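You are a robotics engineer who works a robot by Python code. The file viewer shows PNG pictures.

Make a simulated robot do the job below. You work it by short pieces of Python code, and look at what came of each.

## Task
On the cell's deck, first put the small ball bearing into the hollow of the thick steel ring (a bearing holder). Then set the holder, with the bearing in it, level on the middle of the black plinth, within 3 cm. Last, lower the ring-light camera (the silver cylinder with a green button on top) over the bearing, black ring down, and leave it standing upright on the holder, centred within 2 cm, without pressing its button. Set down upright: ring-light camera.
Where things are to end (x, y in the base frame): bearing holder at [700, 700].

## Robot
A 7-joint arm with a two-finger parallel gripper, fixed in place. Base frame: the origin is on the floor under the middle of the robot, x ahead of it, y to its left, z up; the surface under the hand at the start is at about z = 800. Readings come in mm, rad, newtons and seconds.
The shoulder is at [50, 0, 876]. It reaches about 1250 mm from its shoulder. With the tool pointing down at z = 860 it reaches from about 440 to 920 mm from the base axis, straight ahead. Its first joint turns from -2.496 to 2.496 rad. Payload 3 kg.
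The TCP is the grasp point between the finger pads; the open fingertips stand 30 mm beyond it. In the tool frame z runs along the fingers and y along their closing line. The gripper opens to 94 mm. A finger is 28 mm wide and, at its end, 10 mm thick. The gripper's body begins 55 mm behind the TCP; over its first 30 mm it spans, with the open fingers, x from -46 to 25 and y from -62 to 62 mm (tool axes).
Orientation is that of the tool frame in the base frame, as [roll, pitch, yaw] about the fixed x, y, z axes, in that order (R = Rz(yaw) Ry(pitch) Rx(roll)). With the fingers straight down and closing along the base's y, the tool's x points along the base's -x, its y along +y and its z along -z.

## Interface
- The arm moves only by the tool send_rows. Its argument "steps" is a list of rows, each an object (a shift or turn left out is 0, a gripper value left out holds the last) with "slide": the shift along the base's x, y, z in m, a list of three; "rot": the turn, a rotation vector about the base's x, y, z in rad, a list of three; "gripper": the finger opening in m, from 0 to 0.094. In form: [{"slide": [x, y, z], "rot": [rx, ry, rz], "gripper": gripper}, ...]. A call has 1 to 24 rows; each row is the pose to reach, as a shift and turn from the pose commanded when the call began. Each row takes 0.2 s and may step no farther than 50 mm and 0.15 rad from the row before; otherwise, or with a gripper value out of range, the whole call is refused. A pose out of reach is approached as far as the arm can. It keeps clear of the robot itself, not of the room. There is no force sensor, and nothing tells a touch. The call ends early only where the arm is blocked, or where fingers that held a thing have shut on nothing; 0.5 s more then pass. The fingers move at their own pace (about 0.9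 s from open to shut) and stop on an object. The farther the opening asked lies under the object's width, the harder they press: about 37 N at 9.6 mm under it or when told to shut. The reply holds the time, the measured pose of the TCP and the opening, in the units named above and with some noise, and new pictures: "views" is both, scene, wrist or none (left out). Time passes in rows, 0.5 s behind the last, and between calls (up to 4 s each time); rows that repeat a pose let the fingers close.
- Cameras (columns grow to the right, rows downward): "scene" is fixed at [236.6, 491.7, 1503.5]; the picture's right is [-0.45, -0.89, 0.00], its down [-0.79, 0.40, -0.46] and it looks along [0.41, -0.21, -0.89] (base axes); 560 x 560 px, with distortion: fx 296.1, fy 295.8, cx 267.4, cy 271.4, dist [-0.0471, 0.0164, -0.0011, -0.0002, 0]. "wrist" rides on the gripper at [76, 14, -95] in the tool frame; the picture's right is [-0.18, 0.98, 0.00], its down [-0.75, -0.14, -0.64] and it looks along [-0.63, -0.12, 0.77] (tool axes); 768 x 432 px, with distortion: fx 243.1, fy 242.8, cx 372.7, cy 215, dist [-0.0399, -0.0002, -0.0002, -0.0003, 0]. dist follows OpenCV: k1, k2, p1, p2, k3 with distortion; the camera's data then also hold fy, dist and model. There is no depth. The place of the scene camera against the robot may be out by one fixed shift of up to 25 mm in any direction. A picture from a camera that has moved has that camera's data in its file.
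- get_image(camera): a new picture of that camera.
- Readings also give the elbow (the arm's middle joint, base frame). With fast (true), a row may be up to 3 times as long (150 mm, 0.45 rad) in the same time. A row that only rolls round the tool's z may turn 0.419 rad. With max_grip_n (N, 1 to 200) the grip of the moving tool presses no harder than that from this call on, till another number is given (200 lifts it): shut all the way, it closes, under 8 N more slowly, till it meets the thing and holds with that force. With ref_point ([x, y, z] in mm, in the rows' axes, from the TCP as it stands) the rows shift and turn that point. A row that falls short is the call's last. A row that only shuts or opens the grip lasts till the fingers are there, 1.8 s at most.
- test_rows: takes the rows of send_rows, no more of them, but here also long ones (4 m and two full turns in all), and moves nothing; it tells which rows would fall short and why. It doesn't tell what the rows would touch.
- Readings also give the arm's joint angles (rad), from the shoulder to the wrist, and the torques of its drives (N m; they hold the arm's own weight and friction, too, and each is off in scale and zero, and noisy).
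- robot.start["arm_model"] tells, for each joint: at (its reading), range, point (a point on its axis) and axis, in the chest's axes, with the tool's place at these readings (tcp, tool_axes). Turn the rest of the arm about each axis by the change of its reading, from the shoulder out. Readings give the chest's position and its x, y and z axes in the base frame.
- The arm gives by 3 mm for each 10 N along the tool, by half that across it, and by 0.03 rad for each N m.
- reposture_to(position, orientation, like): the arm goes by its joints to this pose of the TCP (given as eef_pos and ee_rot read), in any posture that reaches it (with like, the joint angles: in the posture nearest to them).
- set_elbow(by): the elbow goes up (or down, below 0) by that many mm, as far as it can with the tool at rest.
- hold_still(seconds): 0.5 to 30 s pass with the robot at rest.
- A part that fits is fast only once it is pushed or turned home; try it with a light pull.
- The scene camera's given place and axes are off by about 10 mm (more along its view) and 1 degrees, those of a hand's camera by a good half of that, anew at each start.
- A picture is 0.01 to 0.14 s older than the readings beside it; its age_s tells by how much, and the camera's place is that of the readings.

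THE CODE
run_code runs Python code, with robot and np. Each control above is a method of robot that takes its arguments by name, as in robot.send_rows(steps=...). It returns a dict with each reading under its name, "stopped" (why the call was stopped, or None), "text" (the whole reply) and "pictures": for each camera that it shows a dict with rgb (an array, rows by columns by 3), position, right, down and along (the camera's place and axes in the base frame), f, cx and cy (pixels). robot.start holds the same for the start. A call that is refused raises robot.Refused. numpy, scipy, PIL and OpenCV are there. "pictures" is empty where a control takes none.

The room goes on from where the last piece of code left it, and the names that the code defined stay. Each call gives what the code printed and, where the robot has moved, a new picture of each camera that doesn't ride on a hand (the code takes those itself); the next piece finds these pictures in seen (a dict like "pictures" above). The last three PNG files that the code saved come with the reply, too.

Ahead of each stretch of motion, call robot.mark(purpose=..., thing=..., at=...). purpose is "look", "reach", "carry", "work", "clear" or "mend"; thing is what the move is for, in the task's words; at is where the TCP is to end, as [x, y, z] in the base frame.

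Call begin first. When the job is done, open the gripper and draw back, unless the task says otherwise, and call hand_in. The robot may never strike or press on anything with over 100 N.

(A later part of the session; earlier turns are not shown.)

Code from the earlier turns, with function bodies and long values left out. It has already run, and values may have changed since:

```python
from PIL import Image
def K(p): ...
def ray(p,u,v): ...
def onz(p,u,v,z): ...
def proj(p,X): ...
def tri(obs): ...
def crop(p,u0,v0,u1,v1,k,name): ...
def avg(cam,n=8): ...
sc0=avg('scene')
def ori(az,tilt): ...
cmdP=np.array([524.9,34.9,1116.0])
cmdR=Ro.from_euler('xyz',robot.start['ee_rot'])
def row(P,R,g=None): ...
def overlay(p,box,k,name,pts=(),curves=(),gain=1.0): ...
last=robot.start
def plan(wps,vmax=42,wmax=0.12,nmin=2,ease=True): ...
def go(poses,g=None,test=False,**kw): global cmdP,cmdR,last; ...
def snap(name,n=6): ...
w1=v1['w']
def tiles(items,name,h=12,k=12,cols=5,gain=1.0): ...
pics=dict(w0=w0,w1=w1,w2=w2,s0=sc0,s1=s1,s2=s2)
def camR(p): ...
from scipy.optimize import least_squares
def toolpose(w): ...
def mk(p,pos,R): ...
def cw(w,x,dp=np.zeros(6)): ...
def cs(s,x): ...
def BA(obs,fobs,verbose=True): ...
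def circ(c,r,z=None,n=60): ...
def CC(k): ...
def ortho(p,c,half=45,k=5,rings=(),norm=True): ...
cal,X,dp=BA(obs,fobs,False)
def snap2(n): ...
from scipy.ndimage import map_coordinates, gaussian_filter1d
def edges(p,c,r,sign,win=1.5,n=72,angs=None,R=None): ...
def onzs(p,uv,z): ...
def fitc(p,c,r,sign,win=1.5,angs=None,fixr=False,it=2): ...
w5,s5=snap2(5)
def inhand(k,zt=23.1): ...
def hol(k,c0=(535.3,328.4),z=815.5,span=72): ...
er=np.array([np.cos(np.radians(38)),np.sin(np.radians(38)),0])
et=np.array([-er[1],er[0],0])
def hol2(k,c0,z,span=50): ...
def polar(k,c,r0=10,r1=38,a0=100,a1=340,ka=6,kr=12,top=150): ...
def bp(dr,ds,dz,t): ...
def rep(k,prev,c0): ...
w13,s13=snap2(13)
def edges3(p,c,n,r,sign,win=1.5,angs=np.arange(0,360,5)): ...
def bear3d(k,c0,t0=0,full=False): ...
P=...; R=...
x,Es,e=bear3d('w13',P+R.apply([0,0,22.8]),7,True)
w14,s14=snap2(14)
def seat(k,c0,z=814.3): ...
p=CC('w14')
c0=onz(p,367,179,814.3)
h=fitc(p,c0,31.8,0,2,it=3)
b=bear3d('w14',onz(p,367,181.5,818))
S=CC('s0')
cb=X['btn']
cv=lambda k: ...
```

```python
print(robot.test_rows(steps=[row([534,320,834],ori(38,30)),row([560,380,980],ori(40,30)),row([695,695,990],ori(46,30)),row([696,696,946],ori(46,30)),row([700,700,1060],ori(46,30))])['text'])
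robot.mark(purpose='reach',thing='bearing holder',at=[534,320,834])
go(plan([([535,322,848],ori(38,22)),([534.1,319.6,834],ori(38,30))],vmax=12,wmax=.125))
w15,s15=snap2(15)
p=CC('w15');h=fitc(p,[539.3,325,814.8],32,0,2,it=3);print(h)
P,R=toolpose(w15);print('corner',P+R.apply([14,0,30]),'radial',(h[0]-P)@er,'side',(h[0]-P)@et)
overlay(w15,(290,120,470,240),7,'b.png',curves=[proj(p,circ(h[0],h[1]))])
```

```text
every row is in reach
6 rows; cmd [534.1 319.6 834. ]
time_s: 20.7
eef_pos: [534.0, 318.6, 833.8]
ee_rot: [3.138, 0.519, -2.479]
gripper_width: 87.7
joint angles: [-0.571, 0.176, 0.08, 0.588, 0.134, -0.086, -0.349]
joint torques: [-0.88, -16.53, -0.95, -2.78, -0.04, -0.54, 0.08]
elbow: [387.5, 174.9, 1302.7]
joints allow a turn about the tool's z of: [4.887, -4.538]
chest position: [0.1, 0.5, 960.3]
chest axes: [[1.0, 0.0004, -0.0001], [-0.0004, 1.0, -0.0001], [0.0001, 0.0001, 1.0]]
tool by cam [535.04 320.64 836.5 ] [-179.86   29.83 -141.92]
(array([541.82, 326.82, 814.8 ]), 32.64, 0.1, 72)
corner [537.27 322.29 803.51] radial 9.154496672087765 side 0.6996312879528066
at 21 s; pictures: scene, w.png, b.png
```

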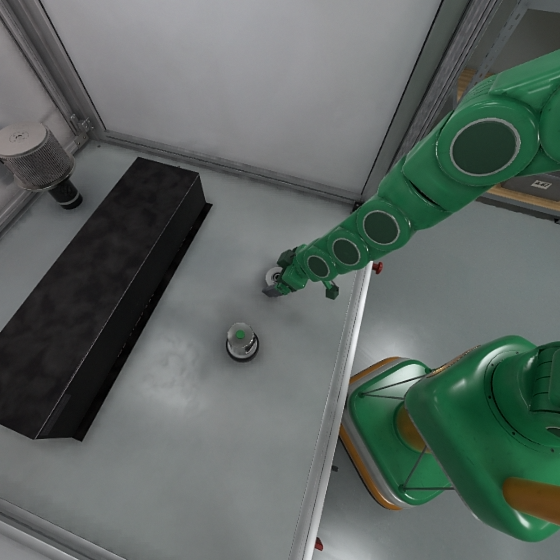

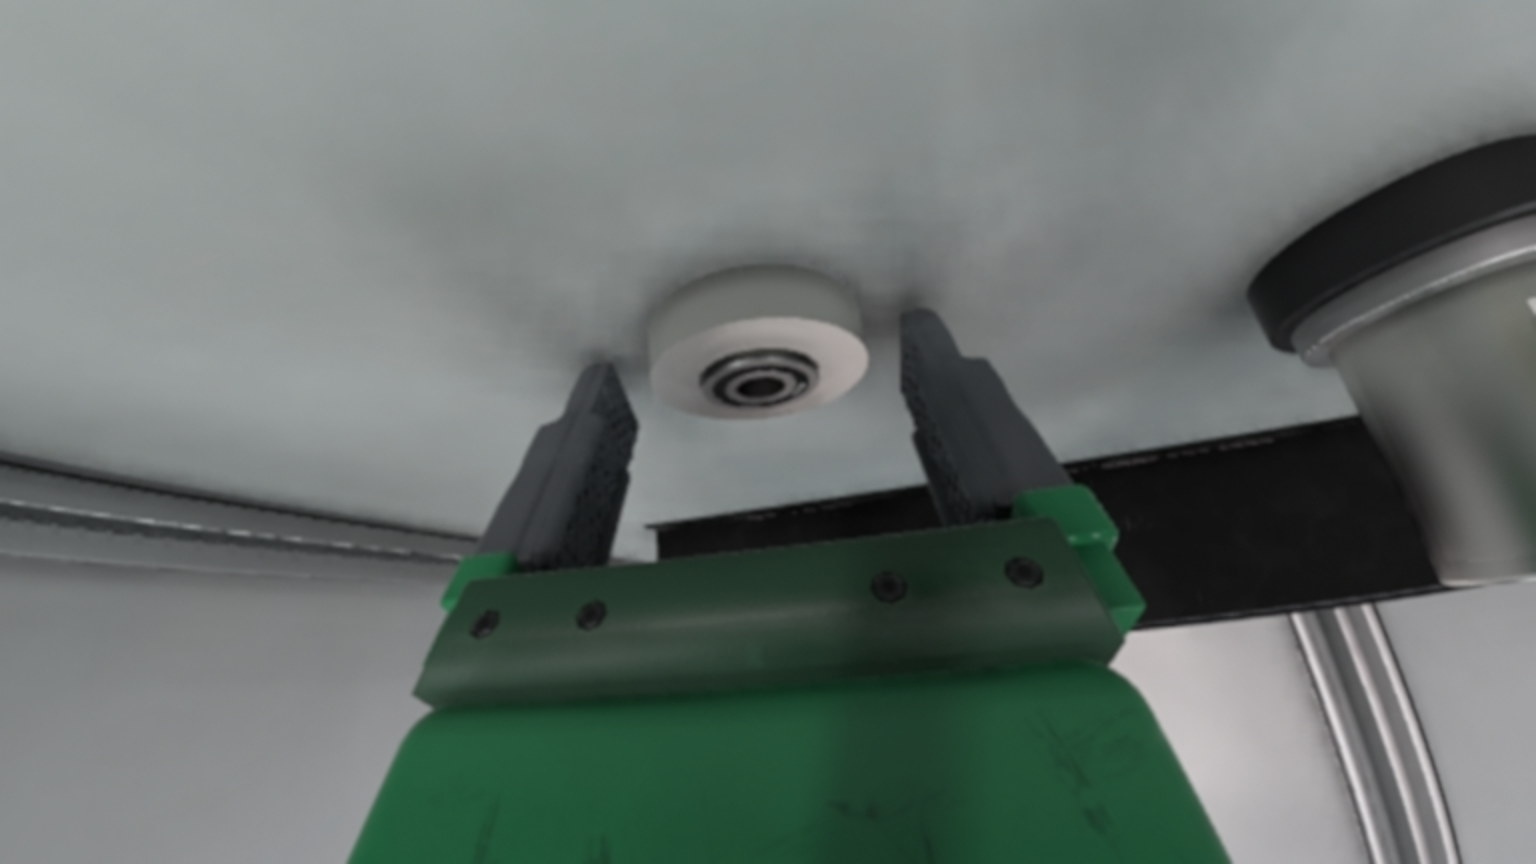

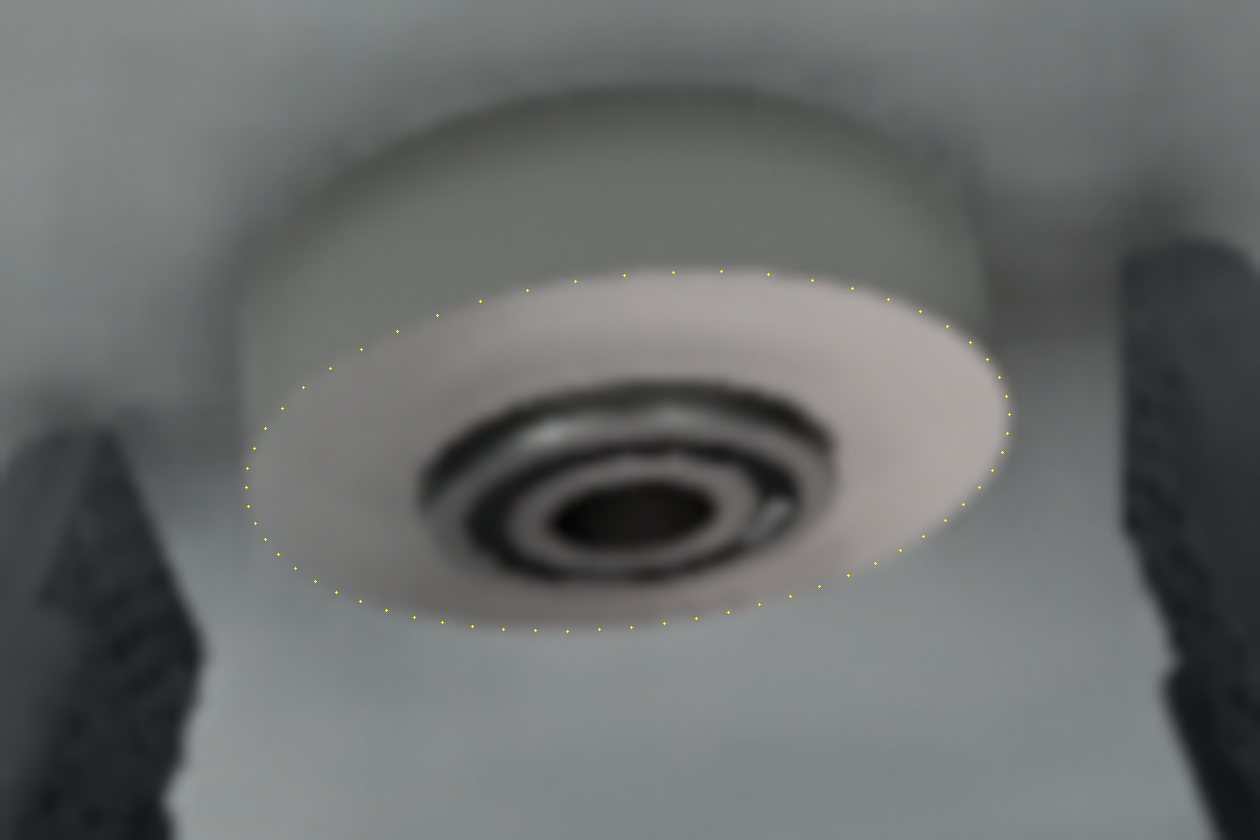

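```python
robot.mark(purpose='reach',thing='bearing holder',at=[534,320,834])
go([(cmdP,cmdR)],g=0,max_grip_n=40)
w16,s16=snap2(16)
p=CC('w16');h16=fitc(p,[539.3,325,816.3],32,0,2,it=3,angs=np.r_[np.arange(-20,95,4),np.arange(165,275,4)]);print(h16)
overlay(w16,(290,120,470,240),7,'b.png',curves=[proj(p,circ(h16[0],h16[1])),proj(p,circ(h16[0],h16[1],800.3))])
```

```text
1 rows; cmd [534.1 319.6 834. ]
time_s: 21.7
eef_pos: [535.0, 319.0, 835.3]
ee_rot: [3.138, 0.521, -2.479]
gripper_width: 63.4
joint angles: [-0.572, 0.176, 0.082, 0.588, 0.134, -0.087, -0.349]
joint torques: [-0.92, -15.54, -0.39, -3.14, -0.2, -0.79, -0.01]
elbow: [387.5, 174.9, 1302.7]
joints allow a turn about the tool's z of: [4.887, -4.538]
chest position: [0.1, 0.5, 960.3]
chest axes: [[1.0, 0.0004, -0.0001], [-0.0004, 1.0, -0.0001], [0.0001, 0.0001, 1.0]]
tool by cam [534.22 320.83 835.28] [-179.96   29.83 -141.88]
(array([536.87, 323.14, 816.3 ]), 31.09, 0.19, 57)
at 22 s; pictures: scene, w.png, b.png
```

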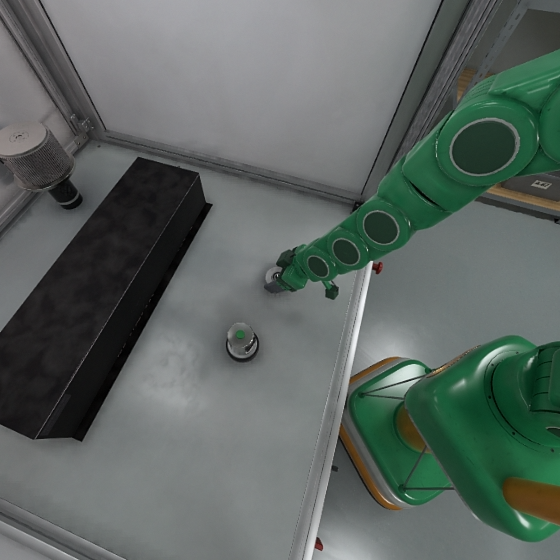

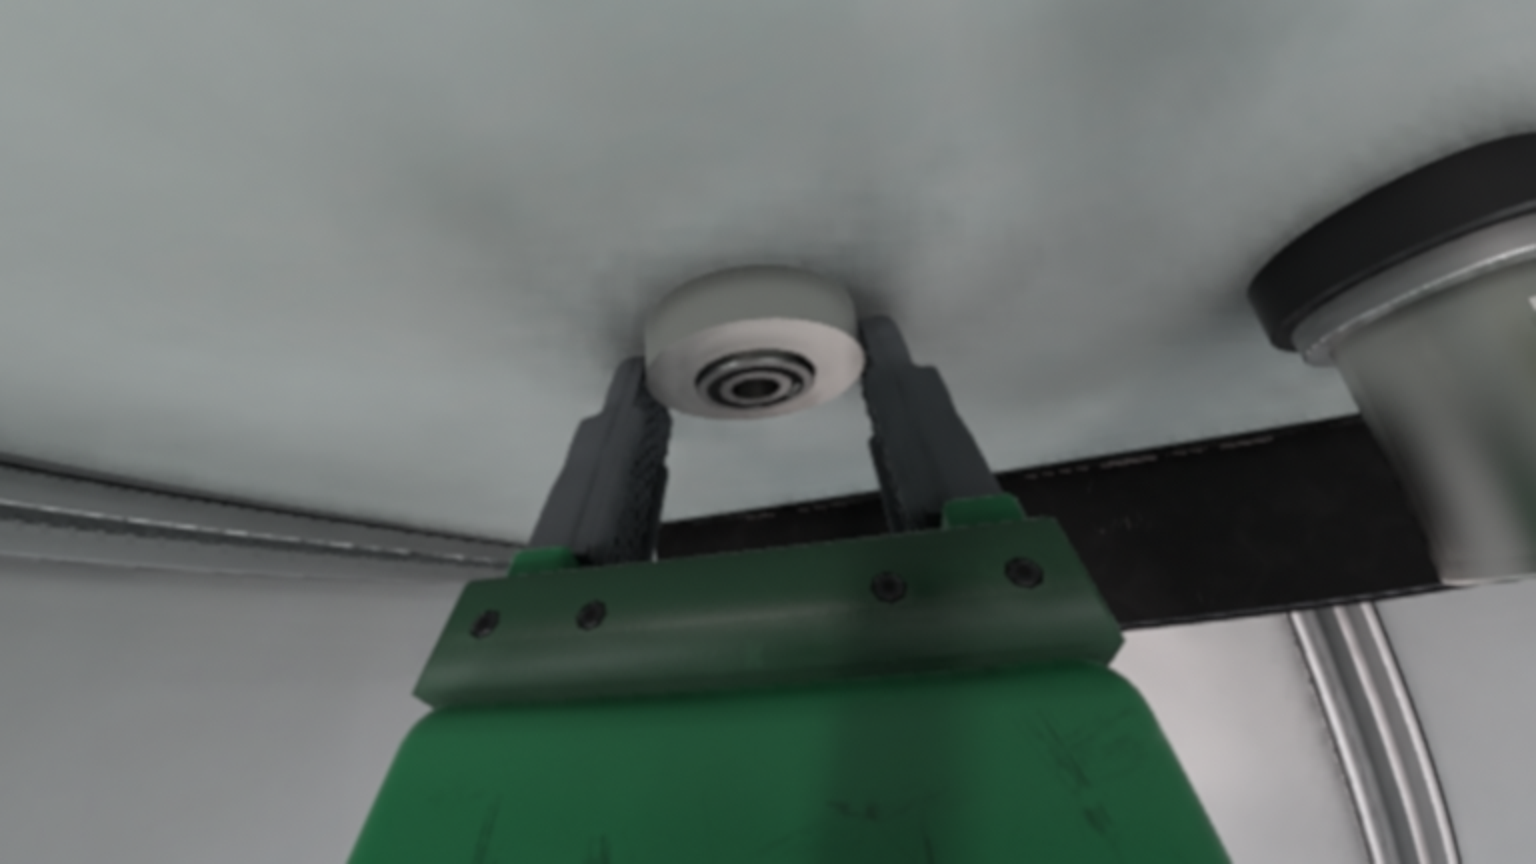

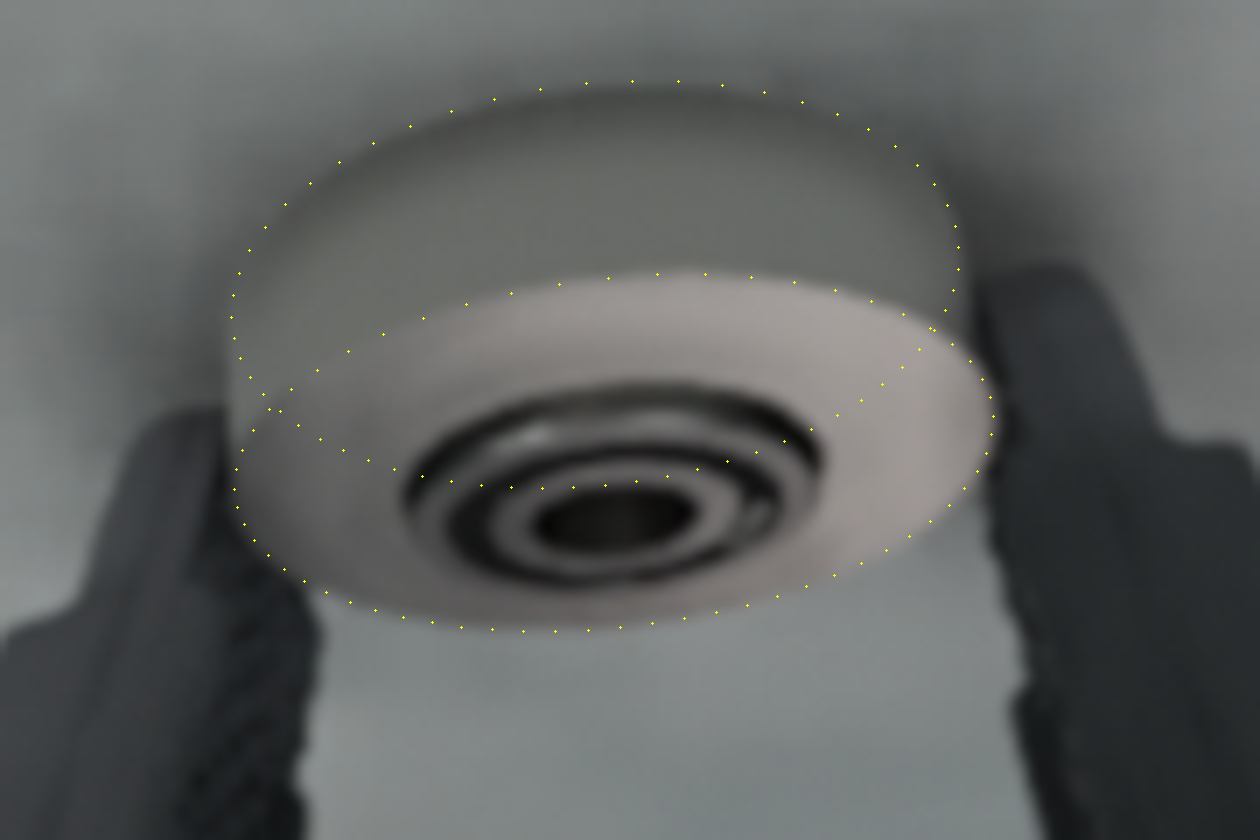

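```python
def onface(p,u,v,s=1264.5):
    o,d=ray(p,u,v);return o+d*(s-o[0]-o[1])/(d[0]+d[1])
zs=[]
for k in('w15','w16'):
    for u in(580,600,630):
        col=pics[k]['f32'][295:325,u-1:u+2].mean((1,2));d=np.diff(col);i=d.argmax();v=295.5+np.average(np.arange(i-2,i+3),weights=d[i-2:i+3])
        q=onface(CC(k),u,v);zs.append(q[2]);print(k,u,round(v,1),q)
assert max(zs)<922
robot.mark(purpose='carry',thing='bearing holder',at=[696,696,950])
go(plan([([538,326,885],ori(38,30)),([595,480,990],ori(42,30)),([675,655,990],ori(46,30)),([696.5,695.5,968],ori(46,30))],vmax=38))
w17,s17=snap2(17)
```

```text
w15 580 313.8 [601.65 662.85 919.81]
w15 600 311.7 [584.29 680.21 919.98]
w15 630 308.4 [558.63 705.87 920.11]
w16 580 313.3 [600.55 663.95 918.33]
w16 600 311.0 [583.1  681.4  918.34]
w16 630 307.8 [557.38 707.12 918.61]
15 rows; cmd [696.5 695.5 968. ]
time_s: 25.9
eef_pos: [693.9, 695.6, 968.5]
ee_rot: [-3.141, 0.527, -2.339]
gripper_width: 63.4
joint angles: [-0.599, 0.408, -0.155, 0.08, 0.051, 0.353, 0.105]
joint torques: [-0.31, -30.13, 1.45, -13.99, -0.14, -0.66, -0.09]
elbow: [438.7, 400.0, 1215.9]
joints allow a turn about the tool's z of: [3.142, -3.142]
chest position: [0.1, 0.5, 960.3]
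chest axes: [[1.0, 0.0004, -0.0001], [-0.0004, 1.0, -0.0001], [0.0001, 0.0001, 1.0]]
tool by cam [695.41 697.74 969.7 ] [-179.88   30.18 -133.95]
at 26 s; pictures: scene, w.png
```

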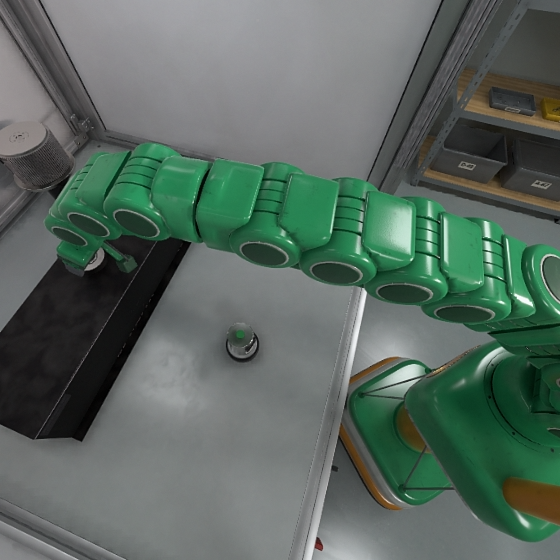

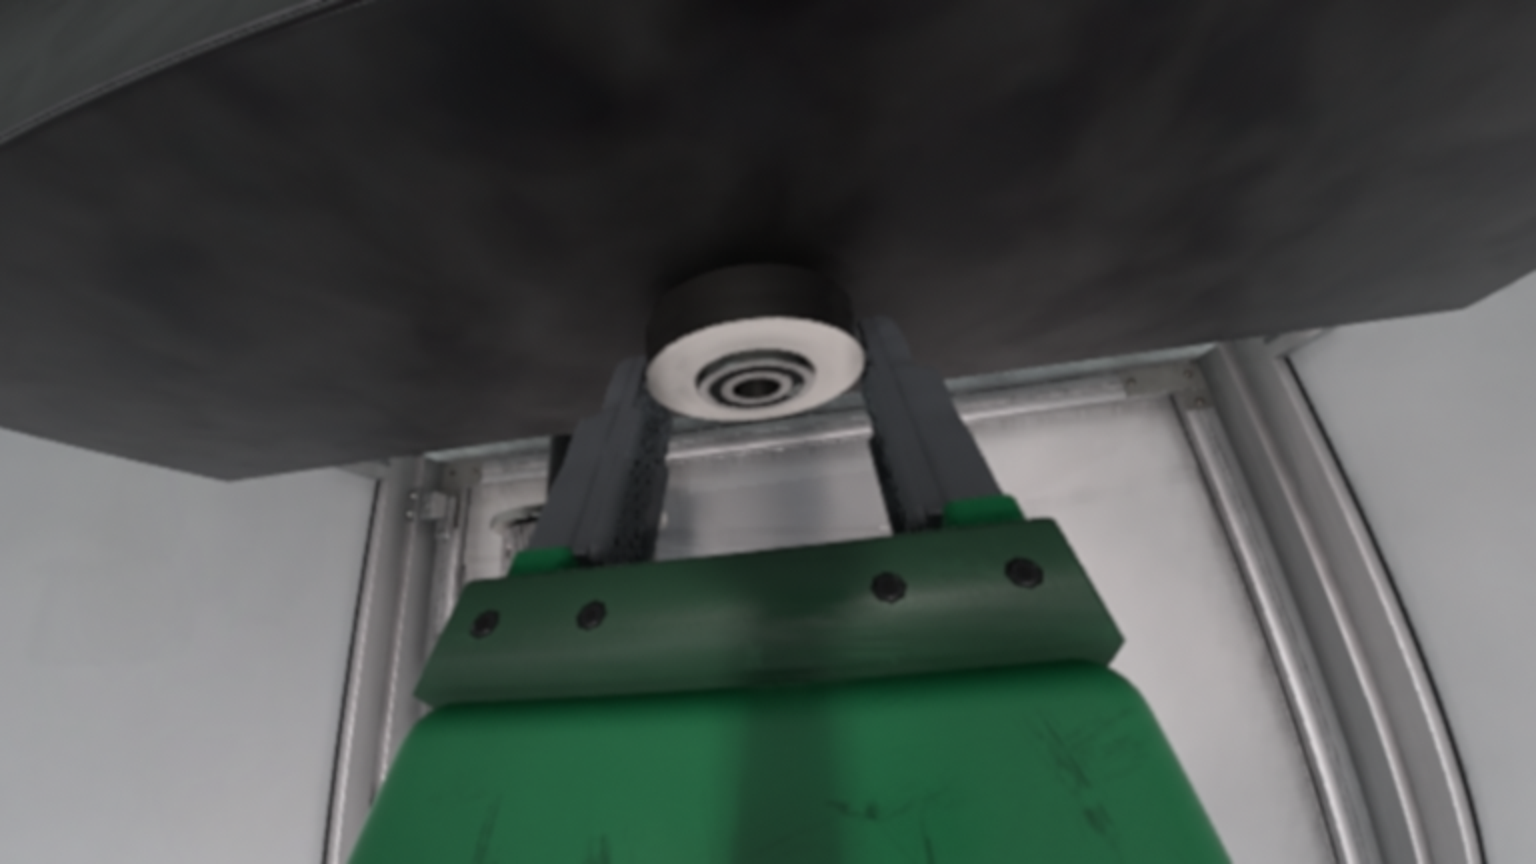

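```python
p=CC('w17')
for z in(913,915,917,919):
    A=onz(p,112.5,240.3,z);B=onz(p,733,153.3,z);F=onz(p,60,44,z);G=onz(p,150,8,z)
    print(z,A,B,round(np.linalg.norm(A-B),1),'back',round((A[:2].sum()+B[:2].sum())/2,1),'front',round(F[:2].sum(),1),round(G[:2].sum(),1))
print(tri([(p,112.5,240.3),(CC('s0'),138,156.7)]))
tiles([(w17,112.5,240.3,'A'),(w17,733,153.3,'B'),(w17,60,44,'F'),(w17,150,8,'G'),(sc0,138,156.7,'A s')],'a.png')
```

```text
913 [1018.34  526.49  913.  ] [ 525.59 1030.08  913.  ] 704.6 back 1550.2 front 1270.7 1270.5
915 [1010.    528.32  915.  ] [ 527.07 1021.89  915.  ] 690.5 back 1543.6 front 1269.6 1269.5
917 [1001.66  530.16  917.  ] [ 528.54 1013.7   917.  ] 676.5 back 1537.0 front 1268.6 1268.4
919 [993.33 531.99 919.  ] [ 530.02 1005.51  919.  ] 662.5 back 1530.4 front 1267.6 1267.4
(array([991.18, 531.4 , 918.98]), [np.float64(1.1409530993294865), np.float64(1.1409530993296189)])
at 26 s; pictures: a.png
```

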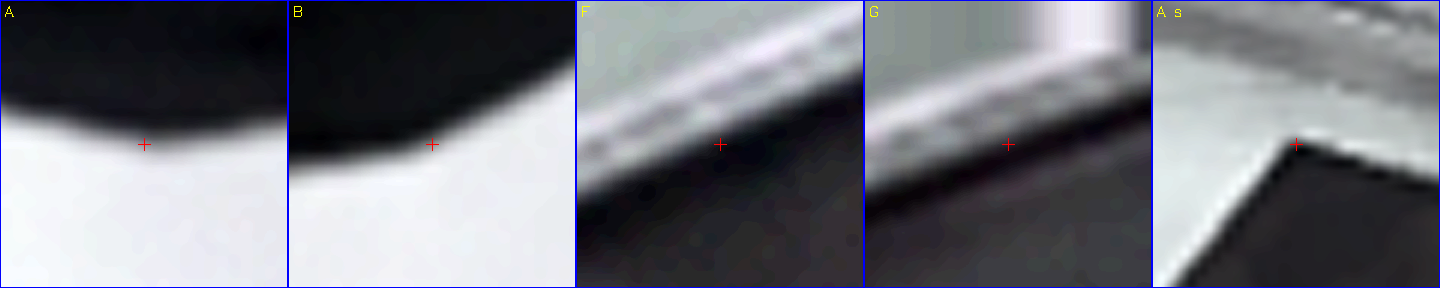

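```python
robot.mark(purpose='carry',thing='bearing holder',at=[697,695,952])
go([(np.array([697,695,z]),cmdR) for z in(961,955,952)])
w18,s18=snap2(18)
crop(w18,290,110,470,230,7,'b.png')
```

```text
3 rows; cmd [697. 695. 952.]
time_s: 26.8
eef_pos: [695.7, 695.9, 955.8]
ee_rot: [3.141, 0.527, -2.339]
gripper_width: 63.4
joint angles: [-0.595, 0.412, -0.157, 0.086, 0.052, 0.342, 0.103]
joint torques: [-0.77, -15.8, 0.78, -0.69, -0.05, -0.16, -0.09]
elbow: [444.5, 403.6, 1207.8]
joints allow a turn about the tool's z of: [3.142, -3.142]
chest position: [-0.0, 0.5, 960.3]
chest axes: [[1.0, 0.0004, 0.0], [-0.0004, 1.0, -0.0001], [0.0, 0.0001, 1.0]]
tool by cam [695.81 696.59 954.98] [ 179.95   30.14 -134.04]
at 27 s; pictures: scene, w.png, b.png
```

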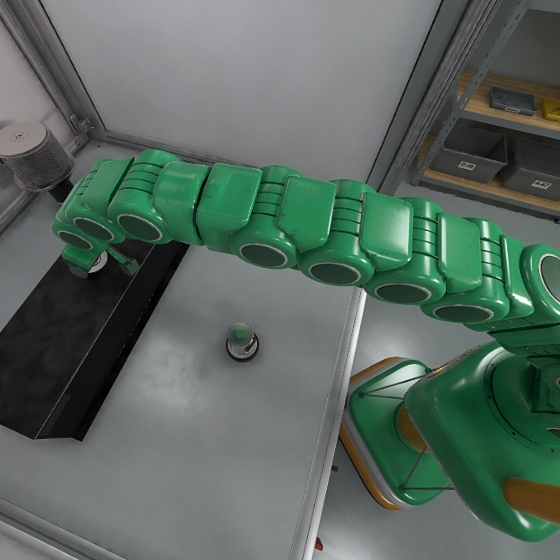

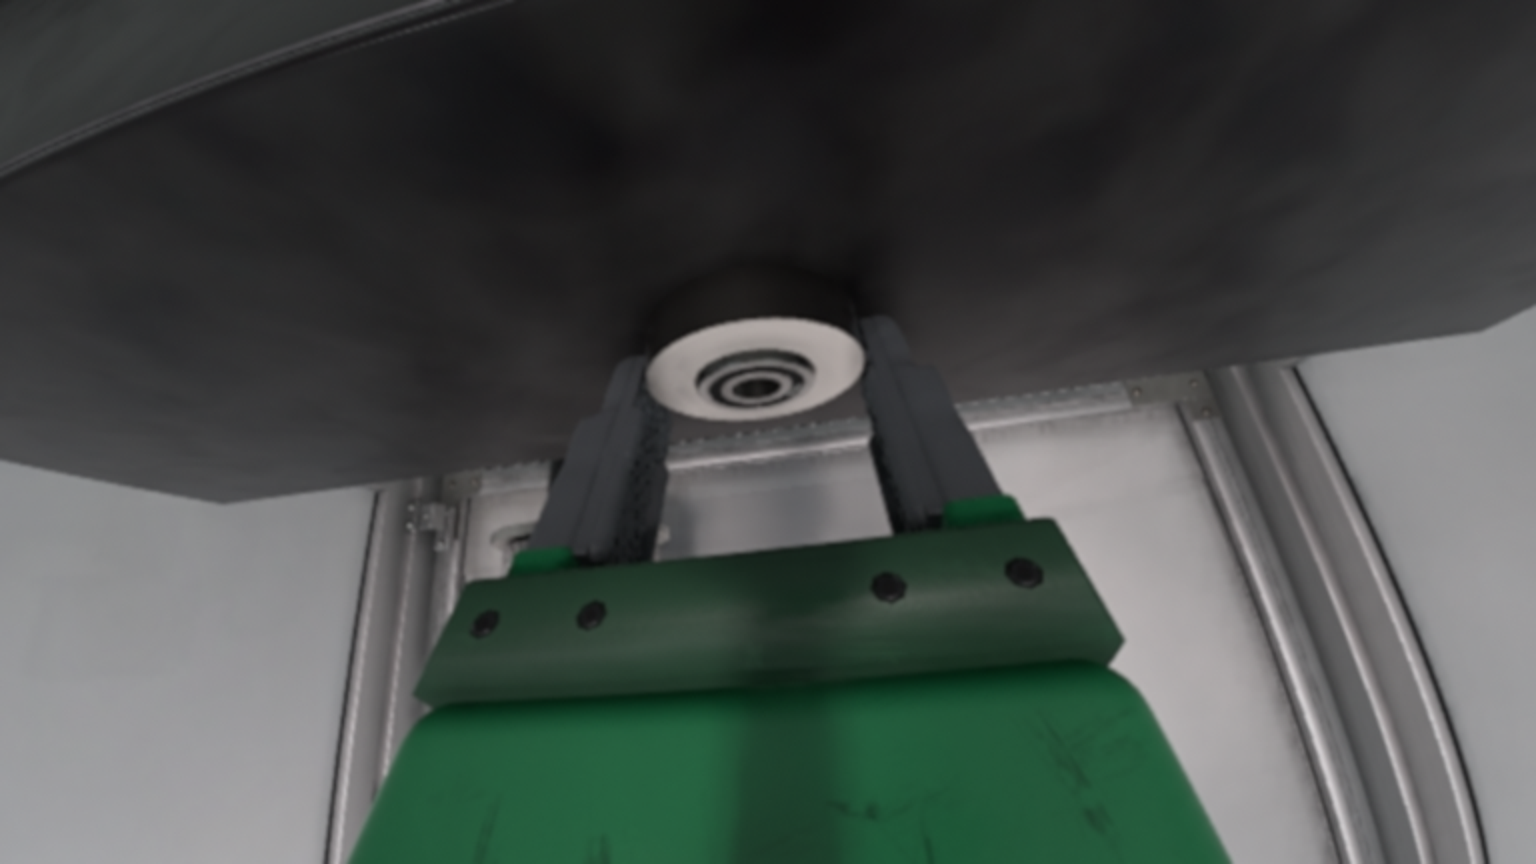

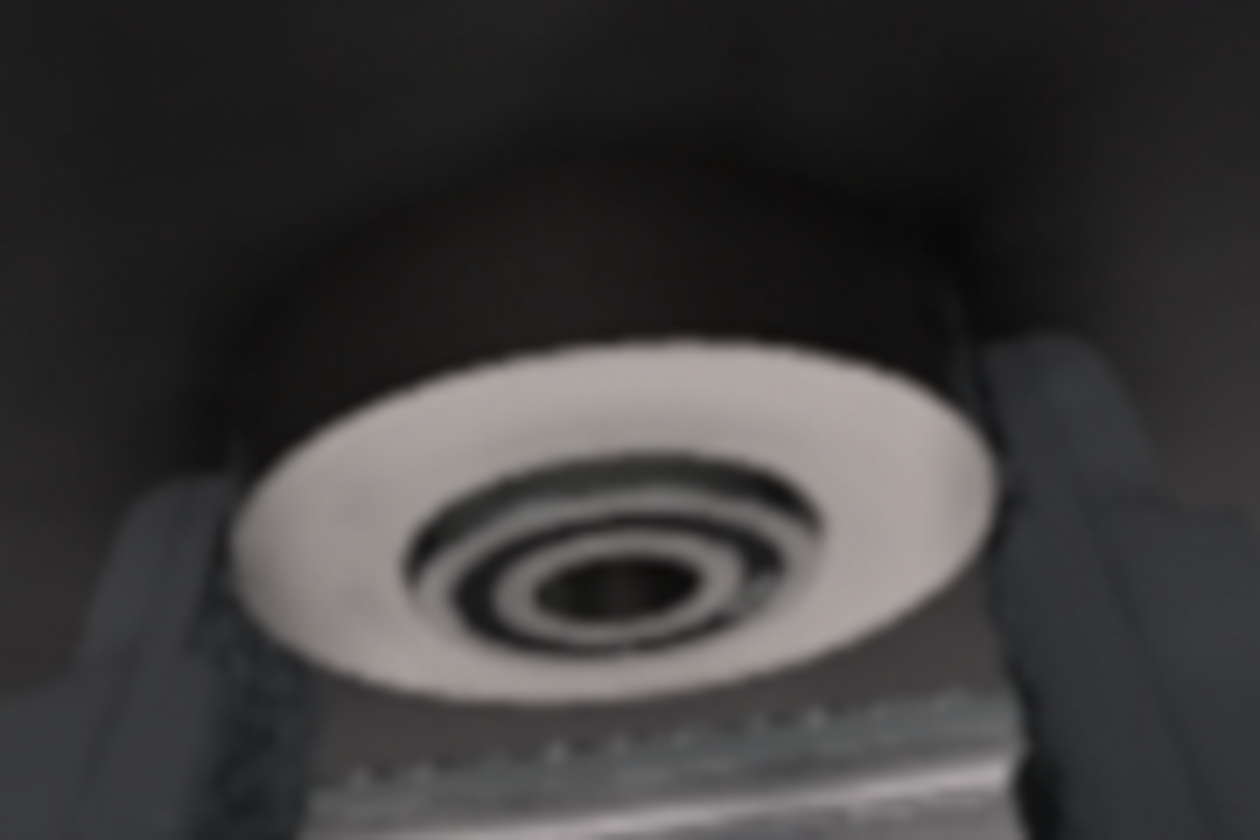

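```python
robot.mark(purpose='clear',thing='bearing holder',at=[690,688,990])
go([(cmdP+[0,0,1.5],cmdR),(cmdP+[0,0,2.5],cmdR)],g=88)
w19,s19=snap2(19)
h19=fitc(CC('w19'),[700,701,935],32,-1,2.5,it=4);print(h19)
assert last['gripper_width']>80
robot.mark(purpose='reach',thing='ring-light camera',at=[422,476,870])
go(plan([([688,686,988],ori(46,30)),([580,595,1010],ori(48,30)),([440,490,985],ori(50,30)),([415,467,945],ori(50,30))],vmax=42))
w20,s20=snap2(20)
```

```text
2 rows; cmd [697.  695.  954.5]
time_s: 27.6
eef_pos: [697.6, 695.6, 956.6]
ee_rot: [3.141, 0.527, -2.339]
gripper_width: 88.4
joint angles: [-0.595, 0.412, -0.157, 0.084, 0.051, 0.344, 0.103]
joint torques: [-0.92, -26.92, 1.75, -7.69, -0.23, -0.48, 0.01]
elbow: [443.6, 401.2, 1208.6]
joints allow a turn about the tool's z of: [3.142, -3.142]
chest position: [0.1, 0.5, 960.3]
chest axes: [[1.0, 0.0004, -0.0001], [-0.0004, 1.0, -0.0001], [0.0001, 0.0001, 1.0]]
tool by cam [696.93 696.88 956.3 ] [-179.98   30.14 -133.98]
(array([702.84, 703.58, 935.  ]), 33.03, 0.09, 72)
12 rows; cmd [415. 467. 945.]
time_s: 30.5
eef_pos: [413.9, 466.6, 944.7]
ee_rot: [3.141, 0.527, -2.269]
gripper_width: 88.4
joint angles: [-0.909, 0.112, -0.024, 0.557, 0.305, 0.017, -0.236]
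joint torques: [-0.94, -15.79, -0.5, -3.75, 0.17, -0.84, 0.06]
elbow: [241.9, 265.9, 1382.2]
joints allow a turn about the tool's z of: [4.189, -4.189]
chest position: [-0.0, 0.5, 960.3]
chest axes: [[1.0, 0.0004, 0.0], [-0.0004, 1.0, -0.0001], [0.0, 0.0001, 1.0]]
tool by cam [416.15 467.88 946.13] [ 179.97   29.92 -129.91]
at 31 s; pictures: scene, w.png
```

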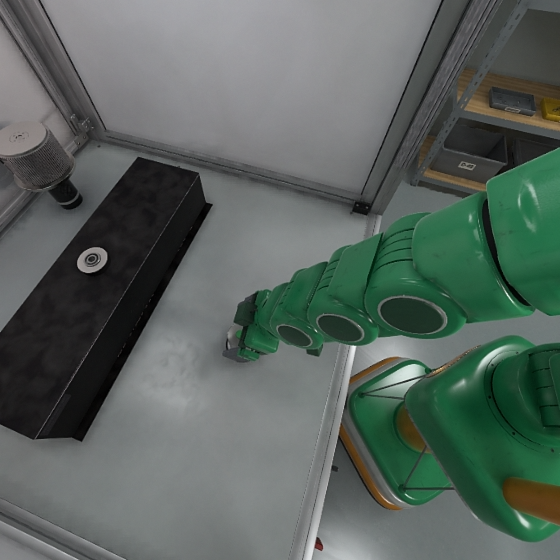

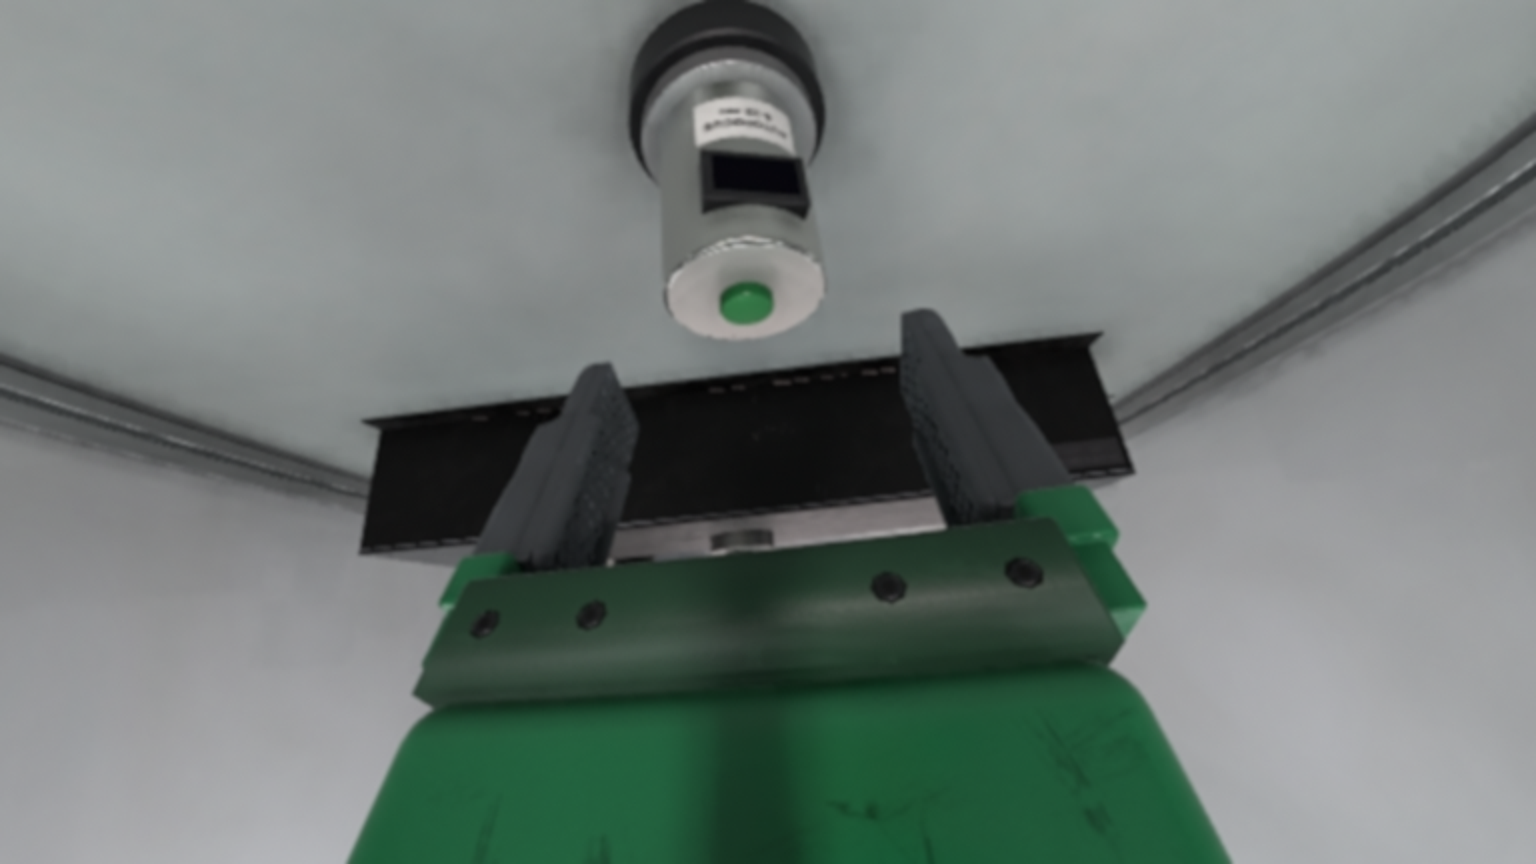

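```python
p=CC('w20')
print(tri([(p,373,153.2),(CC('w1'),671.5,42.3)]),tri([(p,373,153.2),(CC('w1'),671.5,42.3),(CC('s0'),239.8,333.5)]))
for z in(893,895,897):print(z,fitc(p,onz(p,372.3,147,z),26,-1,3,it=4,angs=np.arange(-60,160,4)))
print('holder by scene',fitc(CC('s20'),[700,701,935],32,-1,4,it=4))
cb=np.array([422.8,476.3,0])
cv=lambda k:[proj(CC(k),circ(cb,r,z,72)) for r,z in((8.7,899),(26.5,894),(38,799.5),(38,818))]
overlay(w20,(290,0,450,190),6,'b.png',curves=cv('w20'))
crop(s20,62,230,122,290,14,'c.png')
```

```text
(array([422.8, 475.1, 898.3]), [np.float64(0.5277258254567635), np.float64(0.5277258254565287)]) (array([422.64, 475.74, 897.77]), [np.float64(0.8469085598566852), np.float64(0.4744971557622505), np.float64(0.638539469688034)])
893 (array([424.19, 476.38, 893.  ]), 25.72, 0.2, 55)
895 (array([422.18, 474.44, 895.  ]), 25.2, 0.19, 55)
897 (array([420.17, 472.51, 897.  ]), 24.67, 0.19, 55)
holder by scene (array([700.17, 701.42, 935.  ]), 32.33, 0.27, 72)
at 31 s; pictures: b.png, c.png
```

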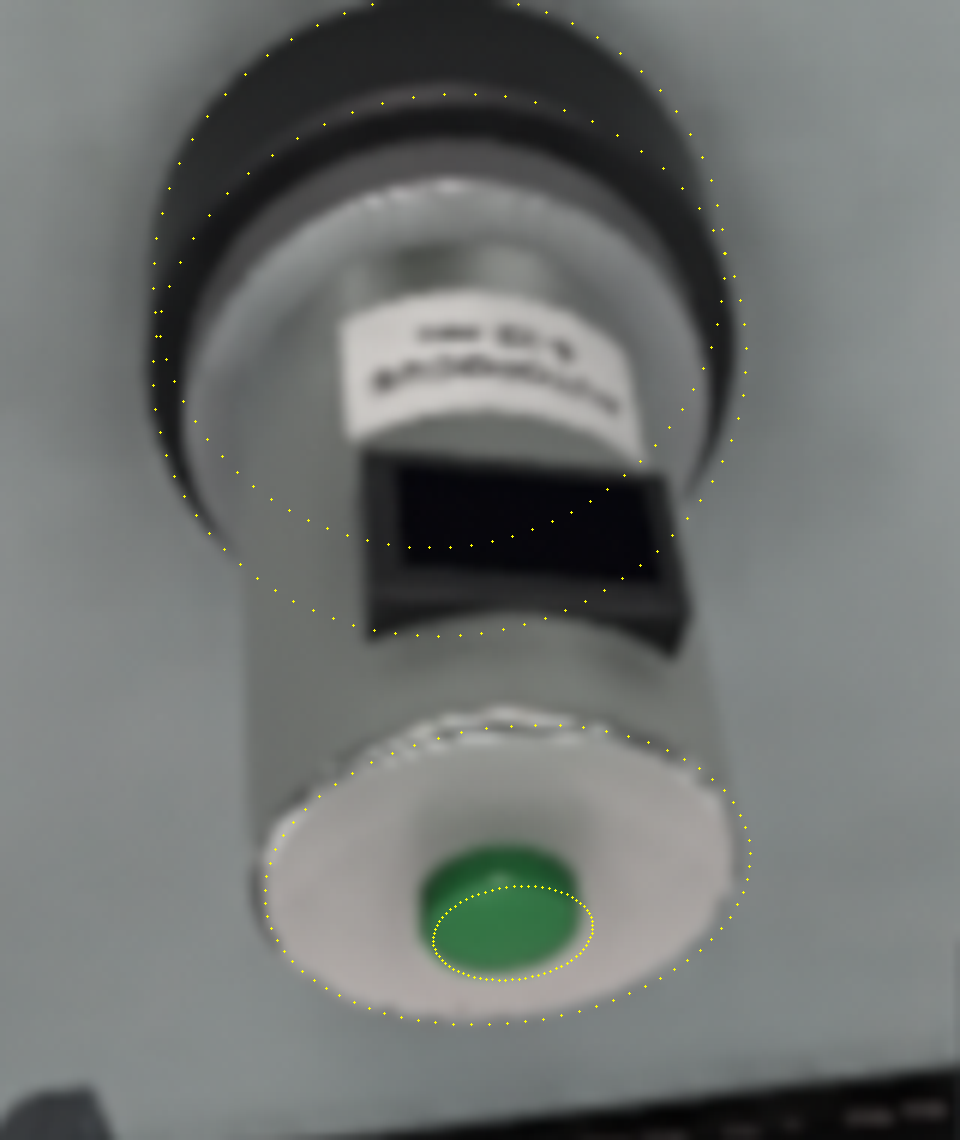

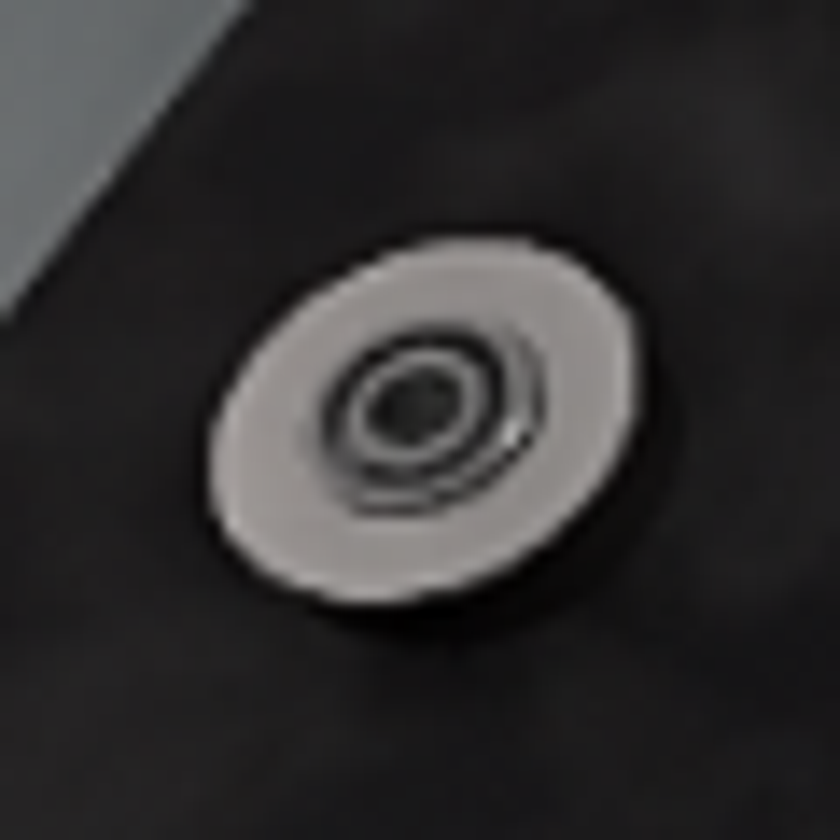

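```python
A=onz(p,351.2,99.5,874);B=onz(p,404.8,102,874);d=B-A;azd=np.degrees(np.arctan2(d[1],d[0]))-90;print(A,B,azd)
azc=float(np.clip(azd+4,38,50));print(azc)
robot.mark(purpose='reach',thing='ring-light camera',at=[422,474,868])
go(plan([([421,472.5,905],ori(azc,30)),([422.5,474,868],ori(azc,30))],vmax=30))
w21,s21=snap2(21)
cb=np.array([423,475,0])
overlay(w21,(260,20,500,290),4,'b.png',curves=cv('w21'))
```

```text
[412.74 451.97 874.  ] [395.14 480.37 874.  ] 31.77290176523576
38.0
6 rows; cmd [422.5 474.  868. ]
time_s: 32.3
eef_pos: [422.1, 474.7, 870.9]
ee_rot: [3.138, 0.527, -2.476]
gripper_width: 88.4
joint angles: [-0.948, 0.166, -0.086, 0.56, 0.456, -0.033, -0.061]
joint torques: [-0.3, -17.0, 0.43, -3.94, -0.14, -0.52, -0.03]
elbow: [237.8, 325.0, 1321.7]
joints allow a turn about the tool's z of: [4.538, -3.84]
chest position: [-0.0, 0.5, 960.3]
chest axes: [[1.0, 0.0004, 0.0], [-0.0004, 1.0, -0.0001], [0.0, 0.0001, 1.0]]
tool by cam [423.16 475.06 871.63] [ 179.82   30.18 -142.03]
at 32 s; pictures: scene, w.png, b.png
```

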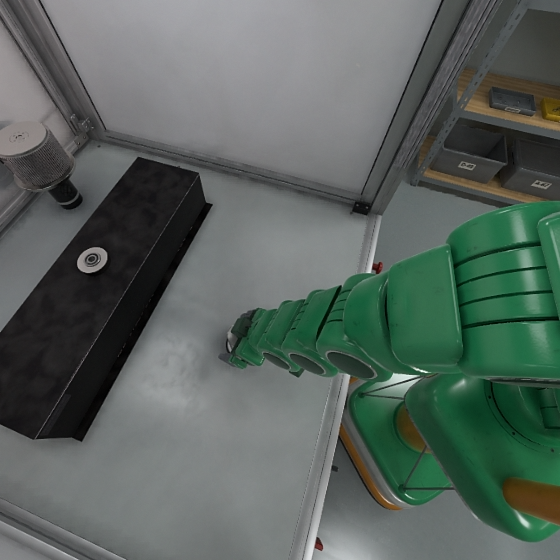

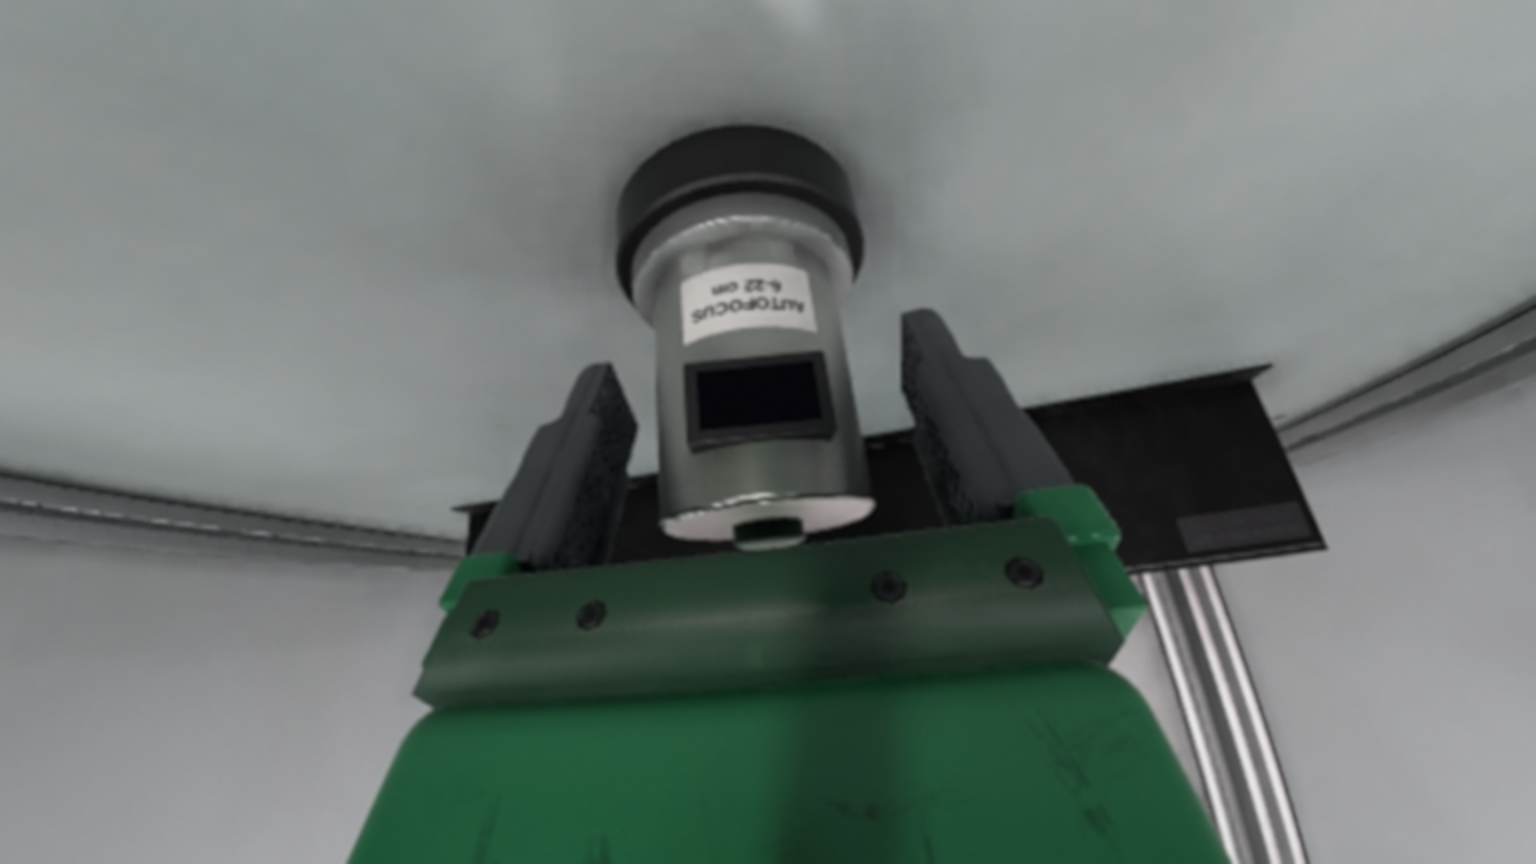

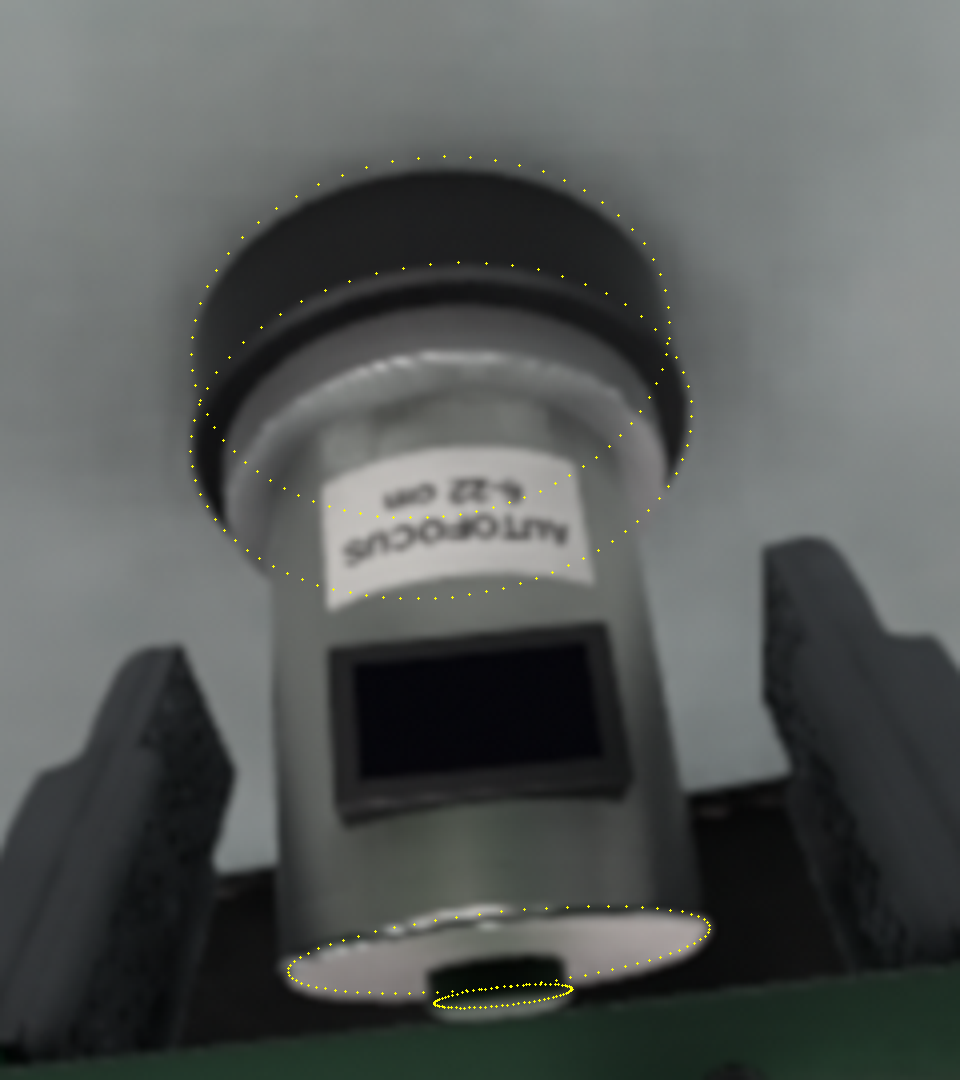

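```python
go([(cmdP,cmdR)],g=0,max_grip_n=35)
w22,s22=snap2(22)
assert 47<last['gripper_width']<57
crop(w22,260,20,500,290,3,'b.png')
robot.mark(purpose='carry',thing='ring-light camera',at=[700,700,1005])
go(plan([([426,477,920],ori(38,30)),([505,540,1040],ori(42,30)),([660,665,1052],ori(46,30)),([701,700,1028],ori(46,30))],vmax=38))
w23,s23=snap2(23)
```

```text
1 rows; cmd [422.5 474.  868. ]
time_s: 33.3
eef_pos: [421.9, 474.2, 870.6]
ee_rot: [3.14, 0.527, -2.476]
gripper_width: 57.1
joint angles: [-0.948, 0.166, -0.086, 0.56, 0.456, -0.035, -0.061]
joint torques: [-1.27, -15.36, 0.26, -2.58, 0.12, -0.26, 0.07]
elbow: [237.8, 325.0, 1321.7]
joints allow a turn about the tool's z of: [4.538, -3.84]
chest position: [-0.0, 0.5, 960.3]
chest axes: [[1.0, 0.0004, -0.0001], [-0.0004, 1.0, -0.0001], [0.0001, 0.0001, 1.0]]
tool by cam [422.98 474.56 871.26] [ 179.83   30.2  -142.03]
Traceback (most recent call last):
  File "code39", line 4, in <module>
    assert 47<last['gripper_width']<57
           ^^^^^^^^^^^^^^^^^^^^^^^^^^^
AssertionError
at 33 s; pictures: scene, w.png
```

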